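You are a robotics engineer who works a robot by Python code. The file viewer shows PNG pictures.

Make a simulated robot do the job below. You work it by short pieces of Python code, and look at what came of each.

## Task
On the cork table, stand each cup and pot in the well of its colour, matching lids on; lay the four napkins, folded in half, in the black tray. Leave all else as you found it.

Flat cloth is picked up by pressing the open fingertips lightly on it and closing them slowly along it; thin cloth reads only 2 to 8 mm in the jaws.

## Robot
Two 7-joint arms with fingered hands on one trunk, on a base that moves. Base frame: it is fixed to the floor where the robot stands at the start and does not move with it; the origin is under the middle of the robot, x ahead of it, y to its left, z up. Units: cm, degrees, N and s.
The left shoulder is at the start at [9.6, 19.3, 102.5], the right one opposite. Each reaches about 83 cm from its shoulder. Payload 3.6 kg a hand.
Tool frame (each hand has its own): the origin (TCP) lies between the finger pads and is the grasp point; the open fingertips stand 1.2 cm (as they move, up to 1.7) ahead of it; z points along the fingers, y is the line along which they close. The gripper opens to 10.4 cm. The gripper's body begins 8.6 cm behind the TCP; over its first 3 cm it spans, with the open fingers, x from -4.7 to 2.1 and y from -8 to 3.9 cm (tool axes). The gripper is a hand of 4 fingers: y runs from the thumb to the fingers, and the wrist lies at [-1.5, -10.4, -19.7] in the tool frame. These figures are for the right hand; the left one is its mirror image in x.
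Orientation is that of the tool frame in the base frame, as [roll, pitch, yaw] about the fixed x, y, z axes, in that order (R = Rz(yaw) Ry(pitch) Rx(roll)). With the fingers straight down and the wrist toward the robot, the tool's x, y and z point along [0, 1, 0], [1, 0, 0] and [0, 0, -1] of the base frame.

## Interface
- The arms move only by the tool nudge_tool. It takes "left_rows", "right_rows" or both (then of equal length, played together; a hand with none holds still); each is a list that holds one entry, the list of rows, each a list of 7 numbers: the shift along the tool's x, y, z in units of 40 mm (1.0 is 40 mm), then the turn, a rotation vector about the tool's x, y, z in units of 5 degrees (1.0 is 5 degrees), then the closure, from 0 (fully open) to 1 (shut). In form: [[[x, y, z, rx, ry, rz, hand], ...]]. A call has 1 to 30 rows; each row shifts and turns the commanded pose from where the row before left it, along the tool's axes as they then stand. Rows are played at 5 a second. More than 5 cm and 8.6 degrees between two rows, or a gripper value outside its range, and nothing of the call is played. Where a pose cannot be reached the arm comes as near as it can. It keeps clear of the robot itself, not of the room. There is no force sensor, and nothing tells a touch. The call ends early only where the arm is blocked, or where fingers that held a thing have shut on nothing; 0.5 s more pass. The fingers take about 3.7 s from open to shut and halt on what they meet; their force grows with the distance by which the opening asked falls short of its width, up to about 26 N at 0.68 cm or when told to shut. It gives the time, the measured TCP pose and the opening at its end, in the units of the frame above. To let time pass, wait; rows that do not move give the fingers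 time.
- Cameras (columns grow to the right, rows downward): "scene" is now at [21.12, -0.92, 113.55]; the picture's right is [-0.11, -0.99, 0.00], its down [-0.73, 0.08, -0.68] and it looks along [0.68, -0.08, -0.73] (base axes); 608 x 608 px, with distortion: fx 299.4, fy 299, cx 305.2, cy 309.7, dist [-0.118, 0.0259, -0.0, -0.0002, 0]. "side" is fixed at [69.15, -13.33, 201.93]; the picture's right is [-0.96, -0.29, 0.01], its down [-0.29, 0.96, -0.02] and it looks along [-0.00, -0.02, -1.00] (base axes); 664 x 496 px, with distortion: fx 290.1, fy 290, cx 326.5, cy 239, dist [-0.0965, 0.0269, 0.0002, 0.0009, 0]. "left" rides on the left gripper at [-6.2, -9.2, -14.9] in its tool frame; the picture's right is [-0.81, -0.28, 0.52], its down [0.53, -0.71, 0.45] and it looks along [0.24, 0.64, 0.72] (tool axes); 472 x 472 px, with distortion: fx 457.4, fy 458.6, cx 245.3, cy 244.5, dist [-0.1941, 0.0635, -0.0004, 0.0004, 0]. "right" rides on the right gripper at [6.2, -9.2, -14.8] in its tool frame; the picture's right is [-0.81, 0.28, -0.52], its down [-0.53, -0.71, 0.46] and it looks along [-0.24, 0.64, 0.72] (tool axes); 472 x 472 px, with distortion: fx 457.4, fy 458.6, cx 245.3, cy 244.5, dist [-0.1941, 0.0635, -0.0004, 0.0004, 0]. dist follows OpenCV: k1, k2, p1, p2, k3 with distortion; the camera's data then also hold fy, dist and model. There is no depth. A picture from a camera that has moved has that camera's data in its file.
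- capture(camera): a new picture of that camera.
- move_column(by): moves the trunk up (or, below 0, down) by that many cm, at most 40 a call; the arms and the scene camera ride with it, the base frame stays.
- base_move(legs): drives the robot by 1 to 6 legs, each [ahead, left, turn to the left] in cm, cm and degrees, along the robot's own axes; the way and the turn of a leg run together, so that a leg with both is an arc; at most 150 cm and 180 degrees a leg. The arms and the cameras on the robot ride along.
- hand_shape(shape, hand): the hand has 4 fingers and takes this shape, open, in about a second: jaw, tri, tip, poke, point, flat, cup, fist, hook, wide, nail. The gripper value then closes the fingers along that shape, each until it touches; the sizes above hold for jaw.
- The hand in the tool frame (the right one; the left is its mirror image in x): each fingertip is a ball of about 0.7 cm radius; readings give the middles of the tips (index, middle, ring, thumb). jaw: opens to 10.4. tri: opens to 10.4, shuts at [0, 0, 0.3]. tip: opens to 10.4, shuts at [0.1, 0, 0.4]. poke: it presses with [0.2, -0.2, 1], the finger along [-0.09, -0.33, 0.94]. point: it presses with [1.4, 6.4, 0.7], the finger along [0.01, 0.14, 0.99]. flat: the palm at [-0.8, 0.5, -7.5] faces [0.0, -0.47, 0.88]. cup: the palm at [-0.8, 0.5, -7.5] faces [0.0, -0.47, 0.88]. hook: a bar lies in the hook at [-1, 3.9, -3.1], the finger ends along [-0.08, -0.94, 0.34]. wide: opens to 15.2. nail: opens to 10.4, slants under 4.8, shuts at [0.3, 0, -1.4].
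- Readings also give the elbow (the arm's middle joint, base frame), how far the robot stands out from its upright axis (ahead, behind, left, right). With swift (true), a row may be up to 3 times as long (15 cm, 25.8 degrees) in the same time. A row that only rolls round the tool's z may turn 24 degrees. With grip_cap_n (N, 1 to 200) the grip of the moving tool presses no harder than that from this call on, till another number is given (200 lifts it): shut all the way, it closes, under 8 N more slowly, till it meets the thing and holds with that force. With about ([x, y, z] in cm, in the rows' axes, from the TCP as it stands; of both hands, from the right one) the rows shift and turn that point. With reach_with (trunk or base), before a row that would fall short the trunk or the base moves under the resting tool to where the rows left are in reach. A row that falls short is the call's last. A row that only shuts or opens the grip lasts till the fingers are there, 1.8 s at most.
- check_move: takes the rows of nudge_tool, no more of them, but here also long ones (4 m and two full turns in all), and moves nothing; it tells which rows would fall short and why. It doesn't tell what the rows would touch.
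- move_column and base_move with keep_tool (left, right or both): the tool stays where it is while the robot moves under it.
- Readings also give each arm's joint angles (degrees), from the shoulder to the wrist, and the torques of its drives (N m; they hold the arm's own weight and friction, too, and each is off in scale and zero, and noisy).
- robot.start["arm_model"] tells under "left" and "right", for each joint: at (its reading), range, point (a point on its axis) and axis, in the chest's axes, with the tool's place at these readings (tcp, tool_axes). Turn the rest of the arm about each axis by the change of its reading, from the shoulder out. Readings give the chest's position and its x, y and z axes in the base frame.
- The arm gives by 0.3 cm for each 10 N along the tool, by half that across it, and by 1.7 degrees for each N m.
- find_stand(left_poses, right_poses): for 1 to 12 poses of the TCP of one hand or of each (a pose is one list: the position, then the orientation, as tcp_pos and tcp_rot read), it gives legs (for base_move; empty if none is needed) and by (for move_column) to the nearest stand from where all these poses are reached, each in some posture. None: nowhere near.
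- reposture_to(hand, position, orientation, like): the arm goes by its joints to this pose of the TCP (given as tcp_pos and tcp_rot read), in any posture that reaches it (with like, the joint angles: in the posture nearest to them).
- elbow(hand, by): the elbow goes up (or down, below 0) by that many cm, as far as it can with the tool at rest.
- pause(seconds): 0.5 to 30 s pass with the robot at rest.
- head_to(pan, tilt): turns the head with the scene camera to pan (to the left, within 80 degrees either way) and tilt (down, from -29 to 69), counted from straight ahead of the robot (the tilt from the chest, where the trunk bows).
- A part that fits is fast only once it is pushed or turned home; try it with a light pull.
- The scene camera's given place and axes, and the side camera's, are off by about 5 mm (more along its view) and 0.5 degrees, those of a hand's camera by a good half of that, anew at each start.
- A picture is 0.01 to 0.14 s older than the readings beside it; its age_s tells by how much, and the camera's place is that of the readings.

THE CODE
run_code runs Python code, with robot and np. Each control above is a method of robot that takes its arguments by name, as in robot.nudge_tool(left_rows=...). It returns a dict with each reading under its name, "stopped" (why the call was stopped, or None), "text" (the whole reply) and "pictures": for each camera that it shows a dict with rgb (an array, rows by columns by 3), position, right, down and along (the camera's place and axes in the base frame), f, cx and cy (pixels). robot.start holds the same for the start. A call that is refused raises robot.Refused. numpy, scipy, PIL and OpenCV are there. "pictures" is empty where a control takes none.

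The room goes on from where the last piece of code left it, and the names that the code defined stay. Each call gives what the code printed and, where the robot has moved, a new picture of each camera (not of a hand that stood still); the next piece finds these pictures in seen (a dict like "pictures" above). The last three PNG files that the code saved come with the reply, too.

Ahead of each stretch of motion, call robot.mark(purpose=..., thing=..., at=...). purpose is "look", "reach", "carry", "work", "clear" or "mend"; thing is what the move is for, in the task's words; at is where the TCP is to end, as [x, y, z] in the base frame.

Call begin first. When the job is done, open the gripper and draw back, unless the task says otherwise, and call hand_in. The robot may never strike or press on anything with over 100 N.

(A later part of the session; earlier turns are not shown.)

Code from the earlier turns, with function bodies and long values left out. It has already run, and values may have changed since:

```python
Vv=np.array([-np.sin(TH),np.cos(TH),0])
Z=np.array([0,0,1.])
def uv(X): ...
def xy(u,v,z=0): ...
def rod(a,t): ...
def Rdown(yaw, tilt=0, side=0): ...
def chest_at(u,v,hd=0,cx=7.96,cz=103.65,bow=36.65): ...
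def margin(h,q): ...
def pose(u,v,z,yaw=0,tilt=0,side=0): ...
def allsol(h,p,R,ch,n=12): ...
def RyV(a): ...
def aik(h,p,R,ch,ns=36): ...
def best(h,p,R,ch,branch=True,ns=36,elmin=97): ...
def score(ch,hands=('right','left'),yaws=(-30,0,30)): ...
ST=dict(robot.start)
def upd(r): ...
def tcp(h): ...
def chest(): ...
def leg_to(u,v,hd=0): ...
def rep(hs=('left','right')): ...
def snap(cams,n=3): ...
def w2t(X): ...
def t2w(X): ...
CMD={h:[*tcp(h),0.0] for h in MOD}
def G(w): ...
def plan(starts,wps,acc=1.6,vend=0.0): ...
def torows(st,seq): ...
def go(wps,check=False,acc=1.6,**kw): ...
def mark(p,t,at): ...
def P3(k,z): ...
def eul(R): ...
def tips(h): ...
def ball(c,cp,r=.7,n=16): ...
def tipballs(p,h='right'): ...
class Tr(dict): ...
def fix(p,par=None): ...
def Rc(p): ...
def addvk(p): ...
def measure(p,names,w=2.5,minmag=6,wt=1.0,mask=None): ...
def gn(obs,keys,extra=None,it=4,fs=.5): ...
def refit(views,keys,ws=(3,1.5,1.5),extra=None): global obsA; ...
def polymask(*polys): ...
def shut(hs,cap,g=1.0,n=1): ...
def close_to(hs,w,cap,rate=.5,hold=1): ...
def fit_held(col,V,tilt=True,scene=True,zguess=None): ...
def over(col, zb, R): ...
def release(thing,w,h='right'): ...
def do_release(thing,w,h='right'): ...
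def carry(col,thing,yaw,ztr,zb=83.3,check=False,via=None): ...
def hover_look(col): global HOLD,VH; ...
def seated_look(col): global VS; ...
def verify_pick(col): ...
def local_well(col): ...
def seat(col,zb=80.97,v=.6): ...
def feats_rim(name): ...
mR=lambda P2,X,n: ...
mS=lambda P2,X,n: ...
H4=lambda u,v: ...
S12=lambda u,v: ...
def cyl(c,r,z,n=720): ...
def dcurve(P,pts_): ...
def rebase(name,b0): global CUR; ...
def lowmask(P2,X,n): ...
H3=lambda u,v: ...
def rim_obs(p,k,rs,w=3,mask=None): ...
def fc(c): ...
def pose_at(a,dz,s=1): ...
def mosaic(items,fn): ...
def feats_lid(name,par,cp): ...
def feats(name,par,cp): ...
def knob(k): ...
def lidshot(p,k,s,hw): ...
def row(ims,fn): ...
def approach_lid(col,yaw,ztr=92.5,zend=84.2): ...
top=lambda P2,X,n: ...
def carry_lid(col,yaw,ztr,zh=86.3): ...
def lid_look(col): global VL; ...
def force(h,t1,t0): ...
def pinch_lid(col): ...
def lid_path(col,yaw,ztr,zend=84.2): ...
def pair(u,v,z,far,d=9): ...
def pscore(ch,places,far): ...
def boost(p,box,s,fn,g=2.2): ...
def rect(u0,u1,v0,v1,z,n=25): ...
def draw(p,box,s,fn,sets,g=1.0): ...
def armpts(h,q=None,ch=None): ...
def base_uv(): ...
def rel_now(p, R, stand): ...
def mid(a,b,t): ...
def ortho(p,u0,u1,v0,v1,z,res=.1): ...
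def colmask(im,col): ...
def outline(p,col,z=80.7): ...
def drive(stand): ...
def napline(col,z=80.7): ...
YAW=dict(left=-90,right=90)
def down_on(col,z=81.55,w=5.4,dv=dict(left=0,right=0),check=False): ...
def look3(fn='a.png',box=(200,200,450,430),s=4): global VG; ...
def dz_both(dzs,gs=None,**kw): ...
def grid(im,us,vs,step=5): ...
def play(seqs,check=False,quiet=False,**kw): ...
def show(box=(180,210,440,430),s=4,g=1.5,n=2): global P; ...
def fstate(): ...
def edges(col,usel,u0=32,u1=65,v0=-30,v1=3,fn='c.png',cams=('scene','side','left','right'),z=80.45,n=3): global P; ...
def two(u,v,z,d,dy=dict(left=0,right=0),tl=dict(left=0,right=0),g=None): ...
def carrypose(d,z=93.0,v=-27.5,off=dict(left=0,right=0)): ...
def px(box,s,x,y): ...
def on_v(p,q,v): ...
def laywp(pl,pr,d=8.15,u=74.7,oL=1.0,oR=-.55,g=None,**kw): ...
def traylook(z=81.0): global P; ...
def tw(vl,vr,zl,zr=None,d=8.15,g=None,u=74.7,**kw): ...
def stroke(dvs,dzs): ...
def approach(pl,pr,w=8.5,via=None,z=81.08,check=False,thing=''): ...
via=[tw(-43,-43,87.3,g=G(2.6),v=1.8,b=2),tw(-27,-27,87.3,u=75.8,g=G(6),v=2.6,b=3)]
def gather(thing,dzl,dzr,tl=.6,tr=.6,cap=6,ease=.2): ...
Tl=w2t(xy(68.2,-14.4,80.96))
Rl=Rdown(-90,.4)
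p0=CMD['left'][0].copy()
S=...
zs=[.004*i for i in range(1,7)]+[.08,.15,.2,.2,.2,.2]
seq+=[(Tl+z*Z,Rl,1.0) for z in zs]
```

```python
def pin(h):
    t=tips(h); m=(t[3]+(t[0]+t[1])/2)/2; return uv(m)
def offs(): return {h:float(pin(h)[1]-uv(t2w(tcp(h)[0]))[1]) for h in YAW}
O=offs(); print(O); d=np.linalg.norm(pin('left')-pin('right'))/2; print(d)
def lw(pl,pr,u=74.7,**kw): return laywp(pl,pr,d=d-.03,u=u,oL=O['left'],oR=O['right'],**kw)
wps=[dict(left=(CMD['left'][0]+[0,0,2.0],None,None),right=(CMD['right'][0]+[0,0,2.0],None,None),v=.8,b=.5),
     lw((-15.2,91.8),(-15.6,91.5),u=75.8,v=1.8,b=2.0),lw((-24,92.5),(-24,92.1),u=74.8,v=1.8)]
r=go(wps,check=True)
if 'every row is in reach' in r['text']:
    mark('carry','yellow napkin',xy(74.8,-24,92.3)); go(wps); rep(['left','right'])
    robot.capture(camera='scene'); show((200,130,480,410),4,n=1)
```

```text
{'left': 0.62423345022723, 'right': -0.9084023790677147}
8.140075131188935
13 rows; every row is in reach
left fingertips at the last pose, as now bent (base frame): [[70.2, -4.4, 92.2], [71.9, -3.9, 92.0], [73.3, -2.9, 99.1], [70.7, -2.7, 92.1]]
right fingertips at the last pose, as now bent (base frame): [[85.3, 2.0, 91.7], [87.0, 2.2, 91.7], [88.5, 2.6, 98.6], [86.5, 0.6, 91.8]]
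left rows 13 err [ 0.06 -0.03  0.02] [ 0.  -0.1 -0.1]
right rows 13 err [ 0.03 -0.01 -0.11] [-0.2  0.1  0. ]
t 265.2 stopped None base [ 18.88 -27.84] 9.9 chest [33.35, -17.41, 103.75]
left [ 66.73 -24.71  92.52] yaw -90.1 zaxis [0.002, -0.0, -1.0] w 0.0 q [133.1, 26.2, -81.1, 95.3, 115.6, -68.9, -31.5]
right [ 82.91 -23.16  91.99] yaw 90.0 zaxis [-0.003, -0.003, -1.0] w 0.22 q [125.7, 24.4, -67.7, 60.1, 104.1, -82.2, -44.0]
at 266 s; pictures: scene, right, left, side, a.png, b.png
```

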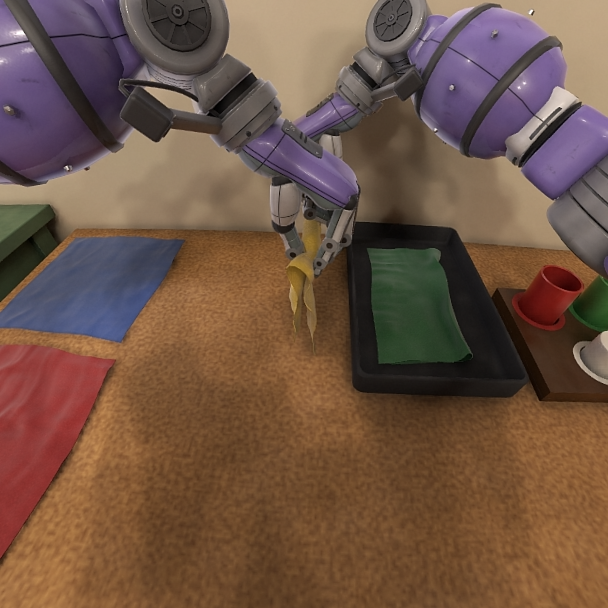

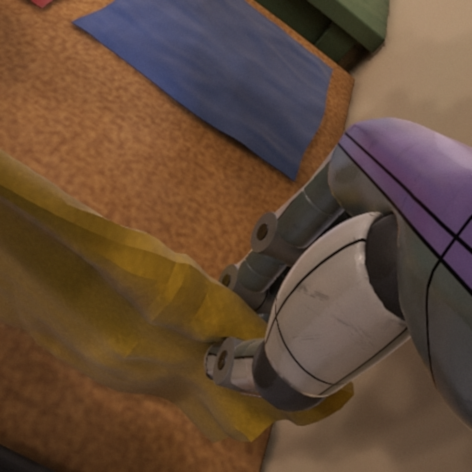

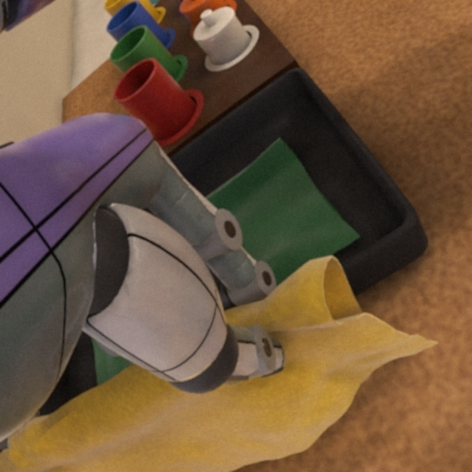

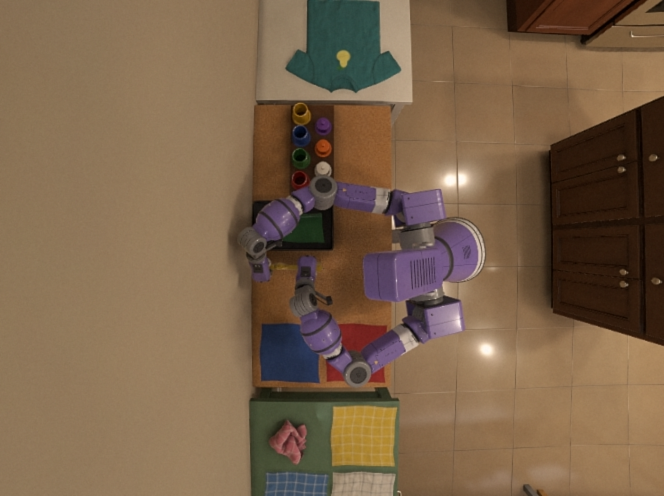

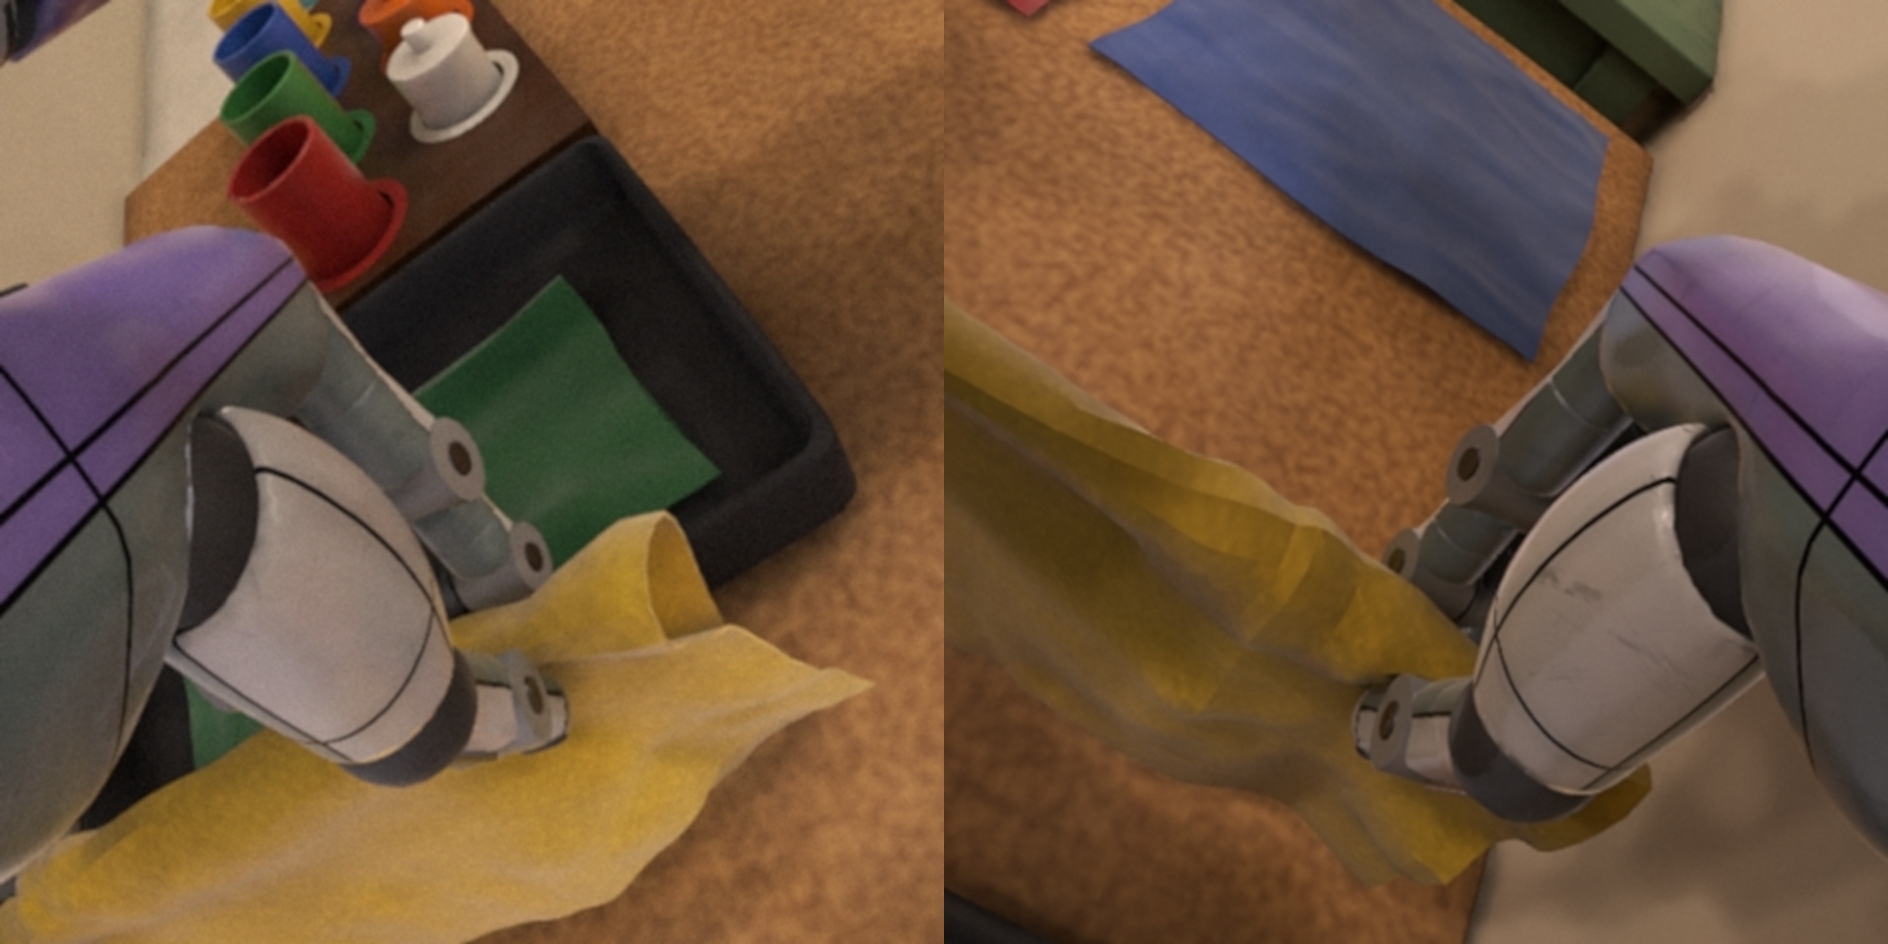

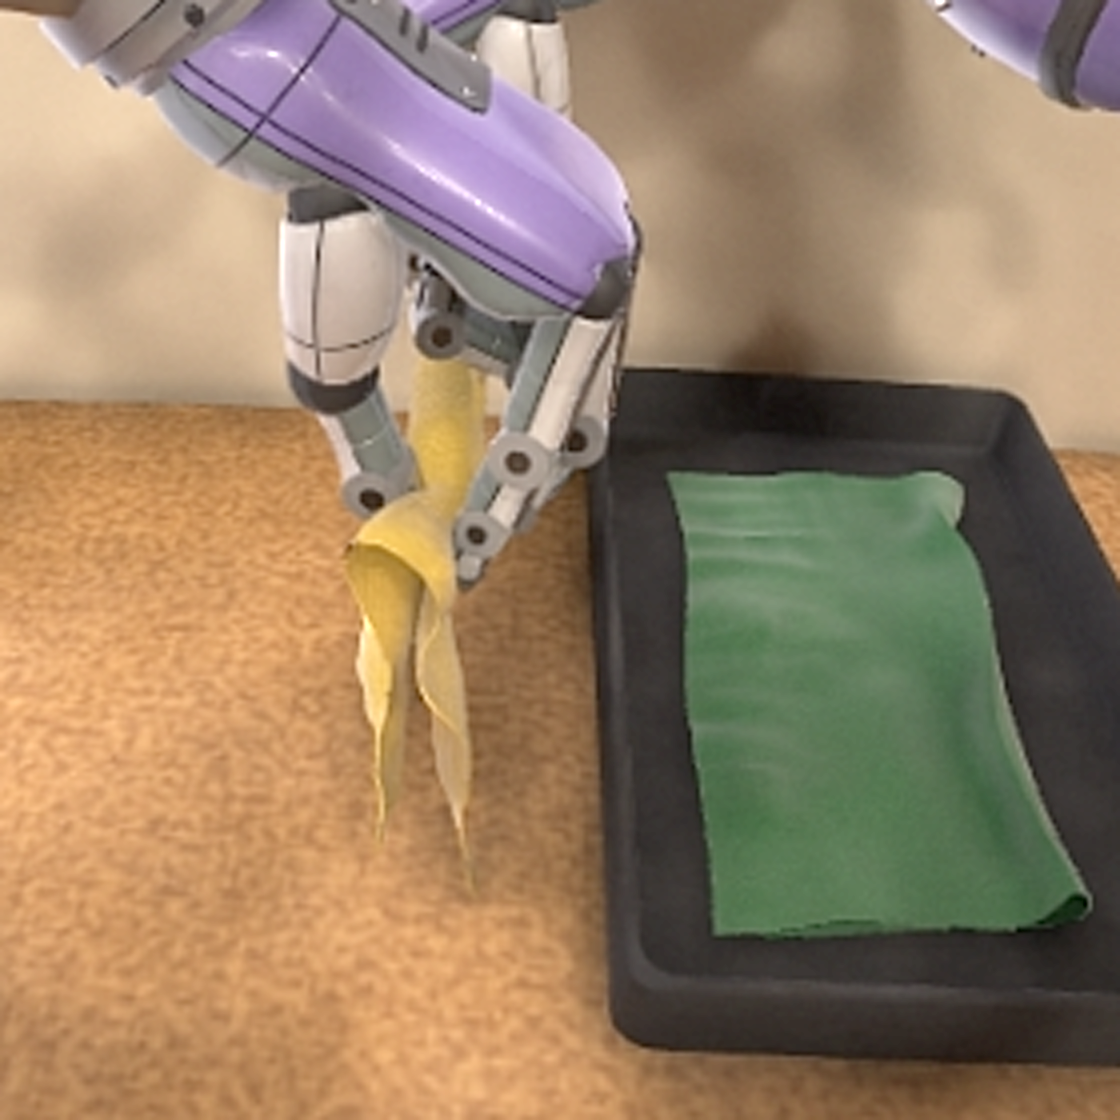

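```python
wps=[lw((-29,92.1),(-29,91.5),v=1.6,b=2),lw((-38,90.4),(-37.6,89.7),v=1.6,b=2),lw((-42.1,87.3),(-41.9,86.9),v=1.2,b=1),lw((-44.1,84.5),(-44.1,84.5),v=.9)]
r=go(wps,check=True)
if 'every row is in reach' in r['text']:
    mark('carry','yellow napkin',xy(74.7,-44.1,84.5)); go(wps); rep(['left','right']); traylook(81.4)
```

```text
18 rows; every row is in reach
left fingertips at the last pose, as now bent (base frame): [[75.9, -23.6, 84.2], [77.7, -23.1, 84.0], [79.1, -22.1, 91.1], [76.4, -22.0, 84.1]]
right fingertips at the last pose, as now bent (base frame): [[91.1, -17.3, 84.1], [92.8, -17.0, 84.1], [94.3, -16.7, 91.0], [92.3, -18.5, 84.2]]
left rows 18 err [ 0.05 -0.03 -0.03] [-0.1 -0.1 -0.1]
right rows 18 err [ 0.06  0.   -0.06] [-0.2  0.1  0. ]
t 270.3 stopped None base [ 18.88 -27.84] 9.9 chest [33.34, -17.41, 103.78]
left [ 66.6  -44.81  84.47] yaw -90.1 zaxis [0.002, -0.002, -1.0] w 0.0 q [128.7, -5.8, -89.7, 76.0, 105.1, -55.6, -22.2]
right [ 82.83 -43.26  84.44] yaw 90.0 zaxis [-0.003, -0.003, -1.0] w 0.22 q [114.7, 48.7, -64.7, 66.2, 109.3, -85.5, -63.6]
at 270 s; pictures: scene, right, left, side, a.png, b.png
```

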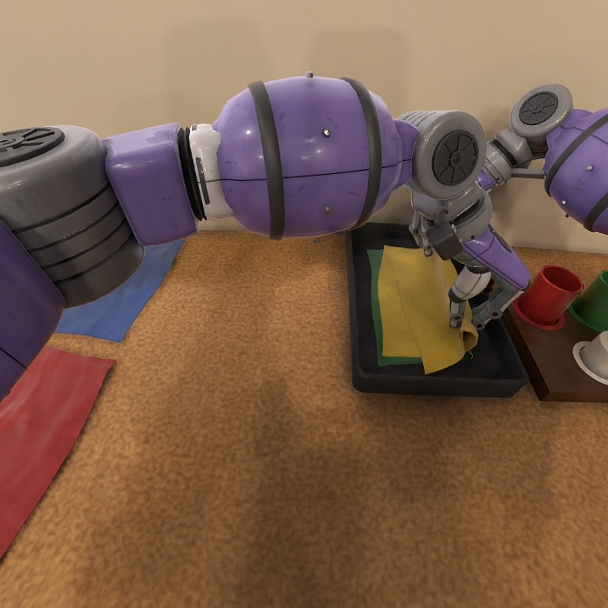

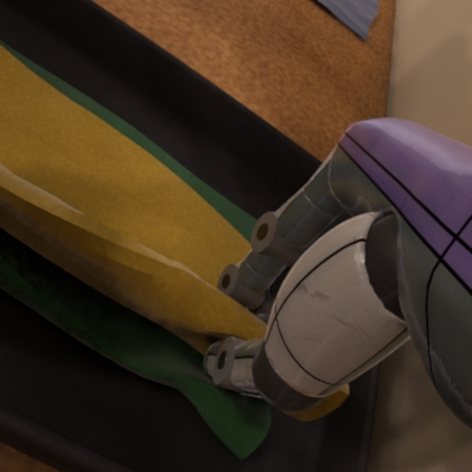

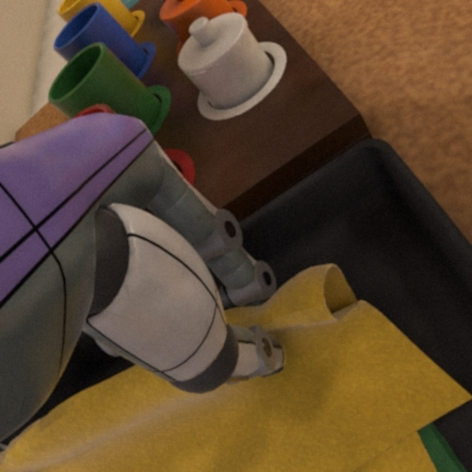

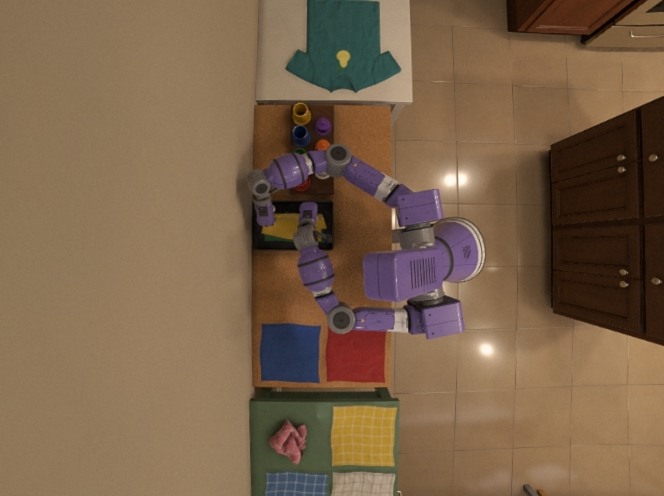

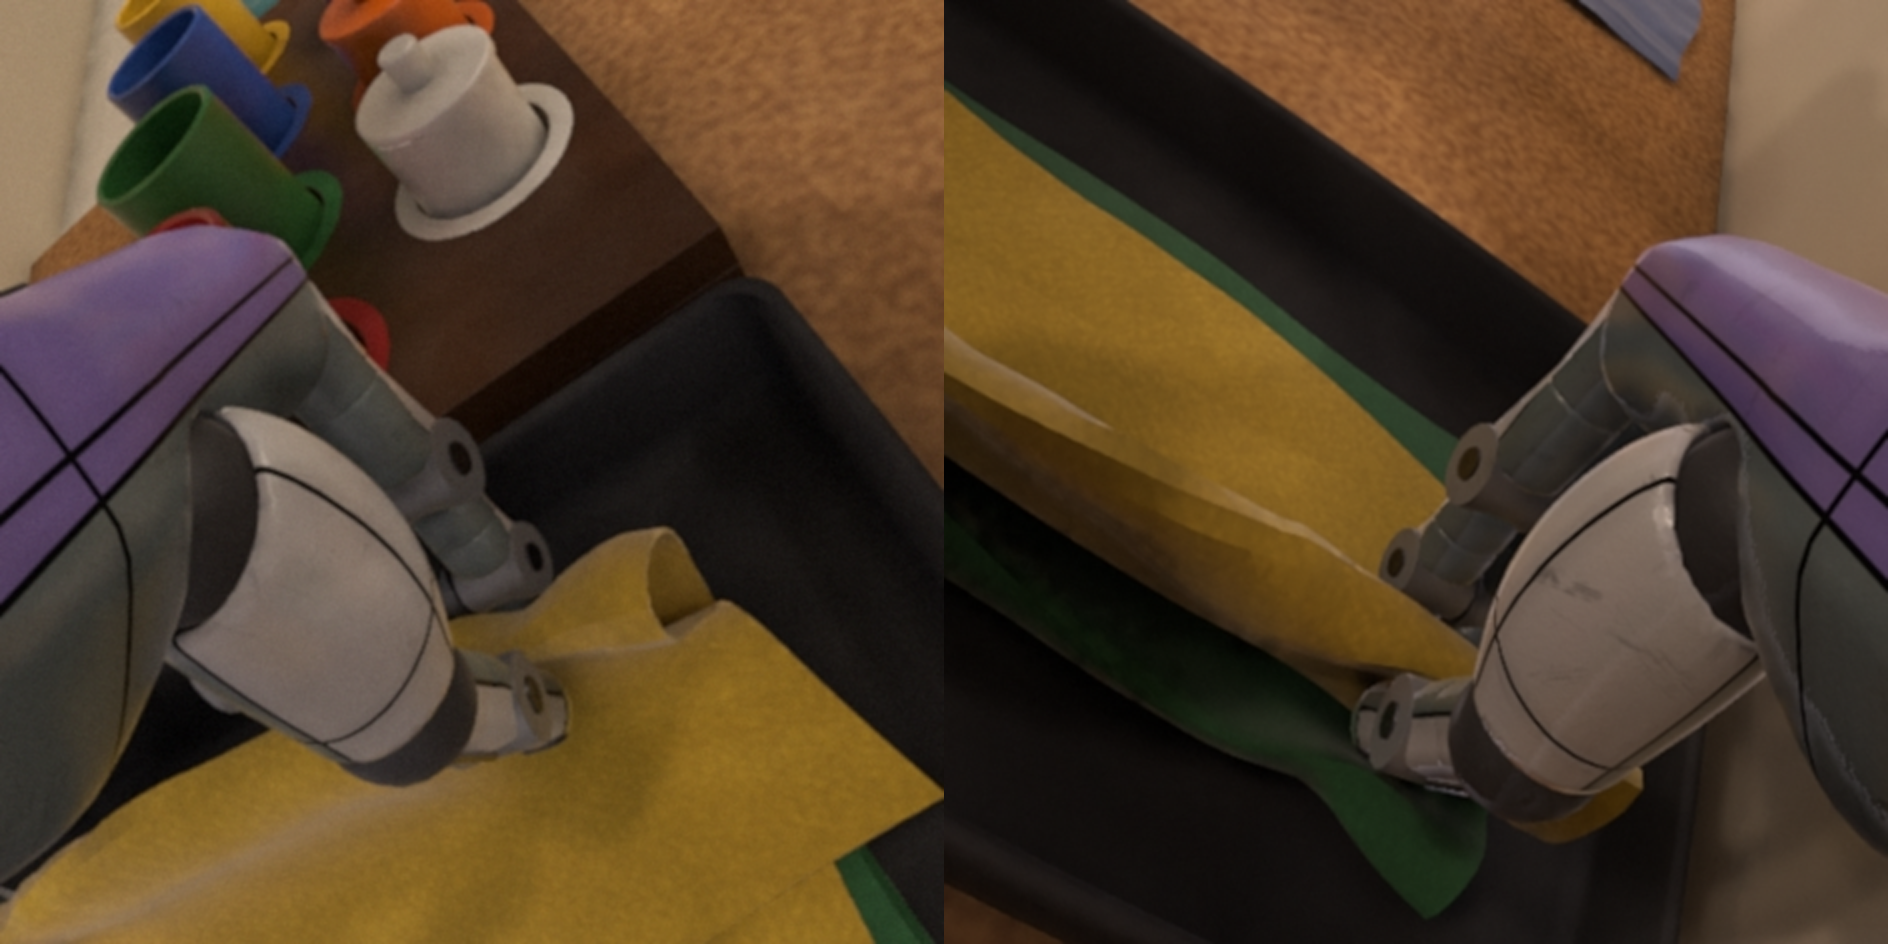

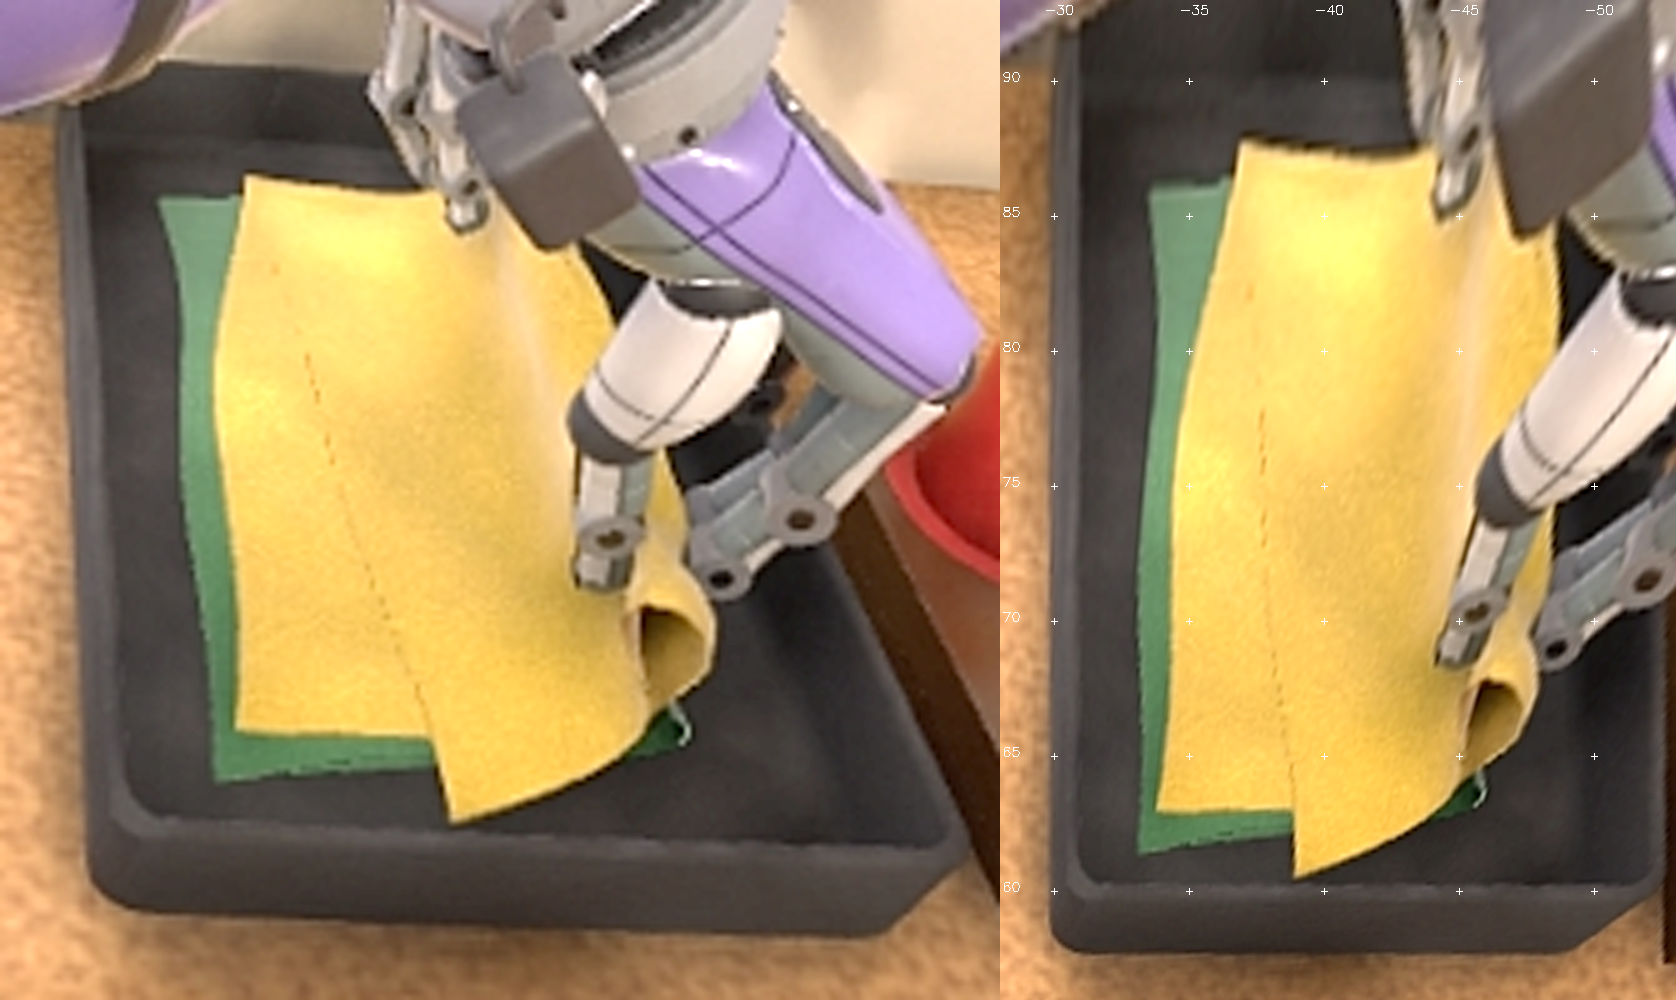

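```python
mark('clear','yellow napkin',xy(74.7,-46,88))
pl,pr=CMD['left'][0].copy(),CMD['right'][0].copy(); Rl,Rr=CMD['left'][1],CMD['right'][1]
L=[(0,0,.8),(0,0,1.4),(-.1,.1,2.0),(-.3,.5,2.5),(-.7,1.2,2.6),(-1.2,2.1,2.6),(-1.6,3.0,2.6),(-1.8,3.8,2.6),(-1.8,4.2,2.6)]
Rr_=[(-.3,0,.8),(-.8,0,1.4),(-1.5,.1,2.0),(-2.2,.5,2.4),(-2.9,1.2,2.4),(-3.5,2.1,2.4),(-3.9,3.0,2.4),(-4.1,3.8,2.4),(-4.1,4.2,2.4)]
play({'left':[(pl+v*Vv+z*Z,Rl,G(w)) for v,z,w in L],'right':[(pr+v*Vv+z*Z,Rr,G(w)) for v,z,w in Rr_]})
rep(['left','right']); traylook(81.4)
```

```text
left rows 9 err [ 0. -0.  0.] [-0.1 -0.1 -0.1]
right rows 9 err [ 0.   -0.02 -0.05] [-0.2  0.1 -0.1]
t 272.5 stopped None base [ 18.88 -27.84] 9.9 chest [33.34, -17.42, 103.78]
left [ 66.55 -46.58  88.7 ] yaw -90.1 zaxis [0.002, -0.002, -1.0] w 2.53 q [132.1, -9.4, -85.7, 71.4, 106.9, -59.9, -21.7]
right [ 82.77 -47.38  88.65] yaw 89.9 zaxis [-0.003, -0.003, -1.0] w 2.3 q [118.7, 50.5, -62.2, 61.7, 109.7, -93.2, -66.1]
at 273 s; pictures: scene, right, left, side, a.png, b.png
```

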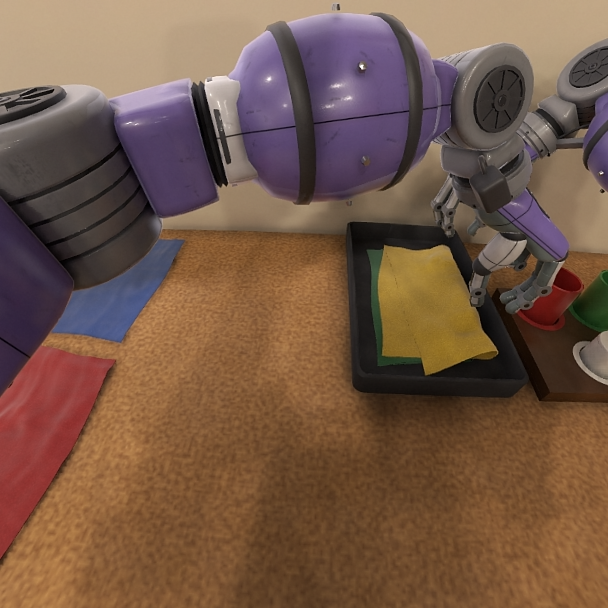

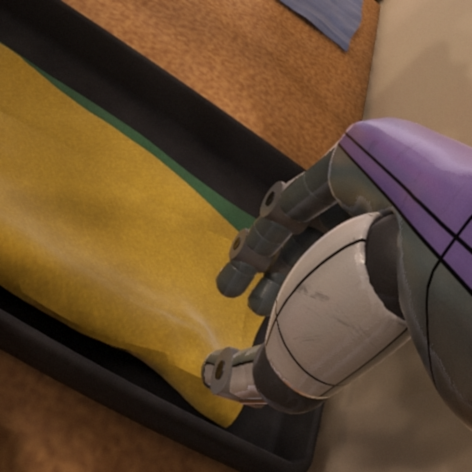

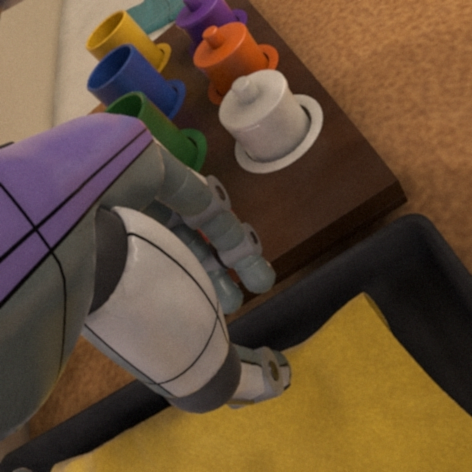

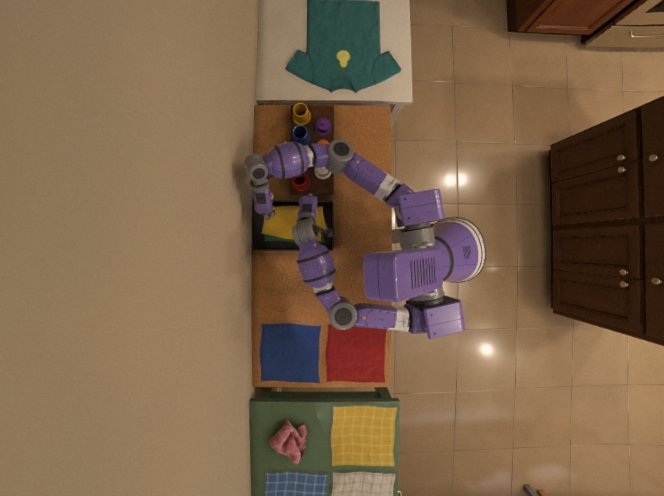

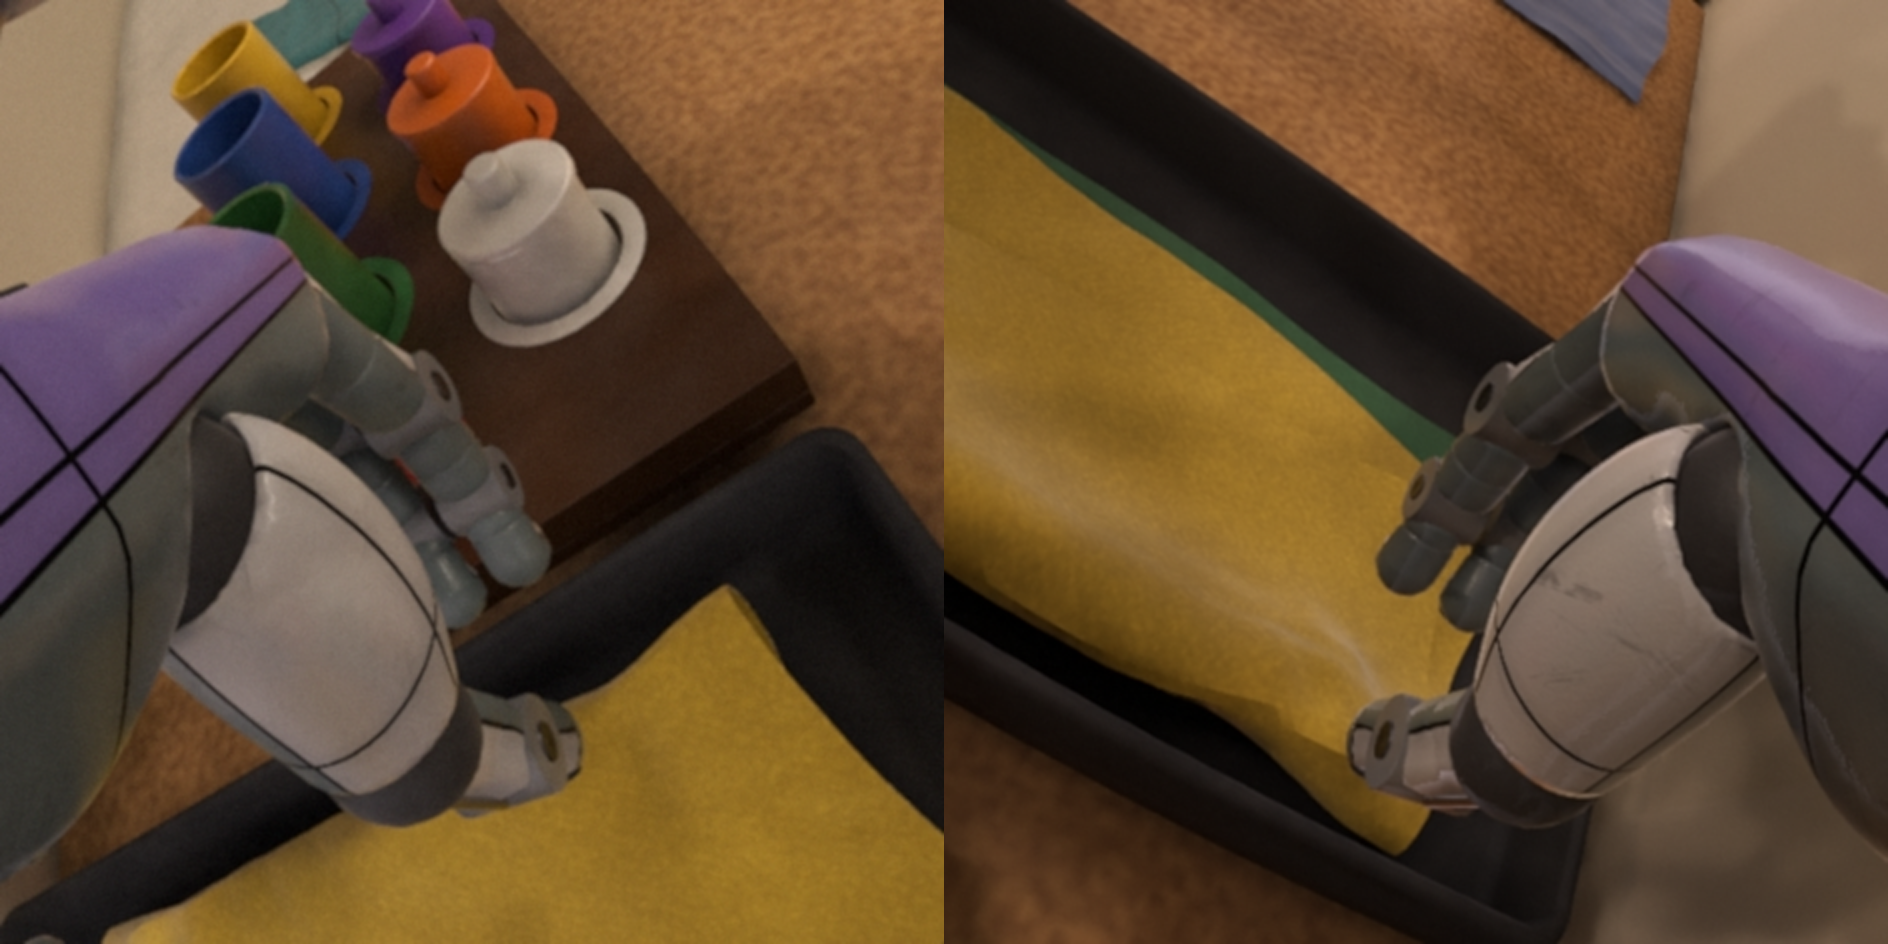

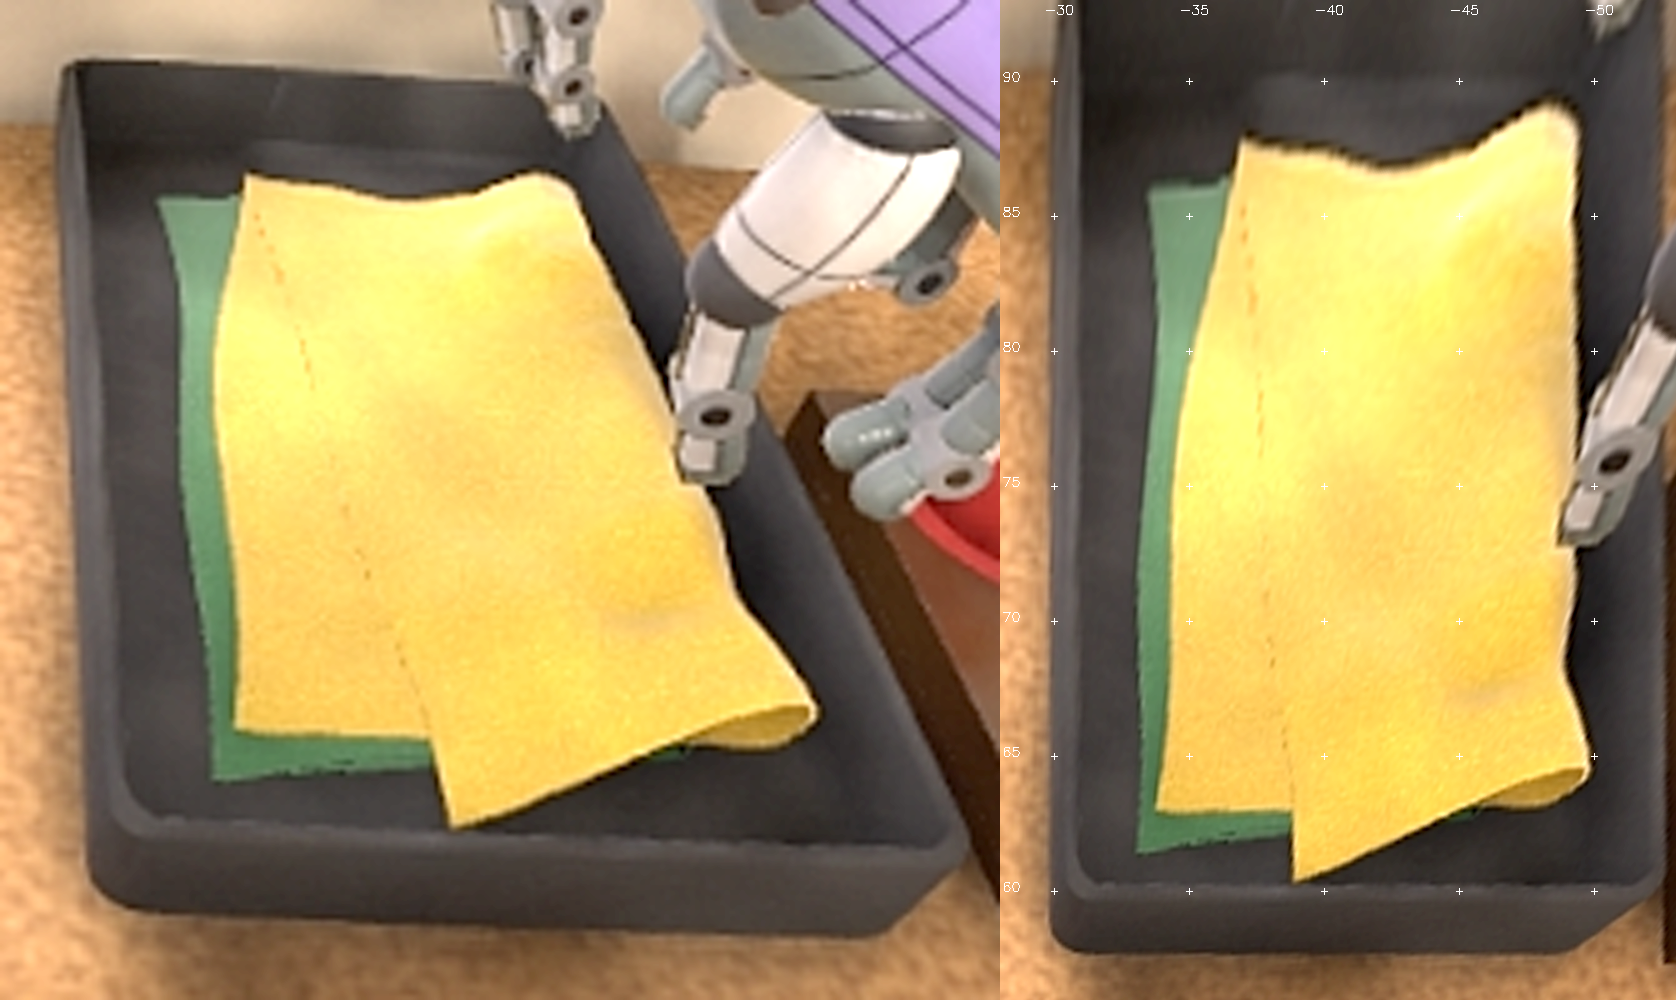

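```python
mark('mend','yellow napkin',xy(61.7,-39.5,84.2))
r=upd(robot.hand_shape(shape='poke',hand='left')); CMD['left'][2]=0.0
print(ST['left_fingertips'],ST['left_gripper_width'],r['stopped'])
go([dict(left=(w2t(xy(63,-41,87.3)),Rdown(-90),0.0),v=2,b=1.5),dict(left=(w2t(xy(61.75,-39.5,84.4)),None,None),v=1.3)])
rep(['left']); print([uv(t).round(2) for t in tips('left')]); traylook(81.0)
```

```text
[[-0.21, 0.4, 0.42], [0.86, -0.44, -4.41], [2.44, -0.73, -4.93], [-1.06, -0.04, -3.67]] 0.0 None
left rows 7 err [ 0.05 -0.04 -0.06] [-0.1 -0.2 -0.1]
t 276.0 stopped None base [ 18.88 -27.84] 9.9 chest [33.37, -17.4, 103.67]
left [ 61.76 -39.6   84.34] yaw -90.1 zaxis [0.003, -0.003, -1.0] w 0.0 q [130.9, 6.6, -91.7, 97.4, 101.0, -51.7, -11.8]
[array([ 61.63, -39.6 ,  84.11]), array([ 62.69, -39.17,  89.01]), array([ 64.2 , -38.79,  89.77]), array([ 61.16, -39.24,  88.43])]
at 276 s; pictures: scene, left, side, a.png, b.png
```

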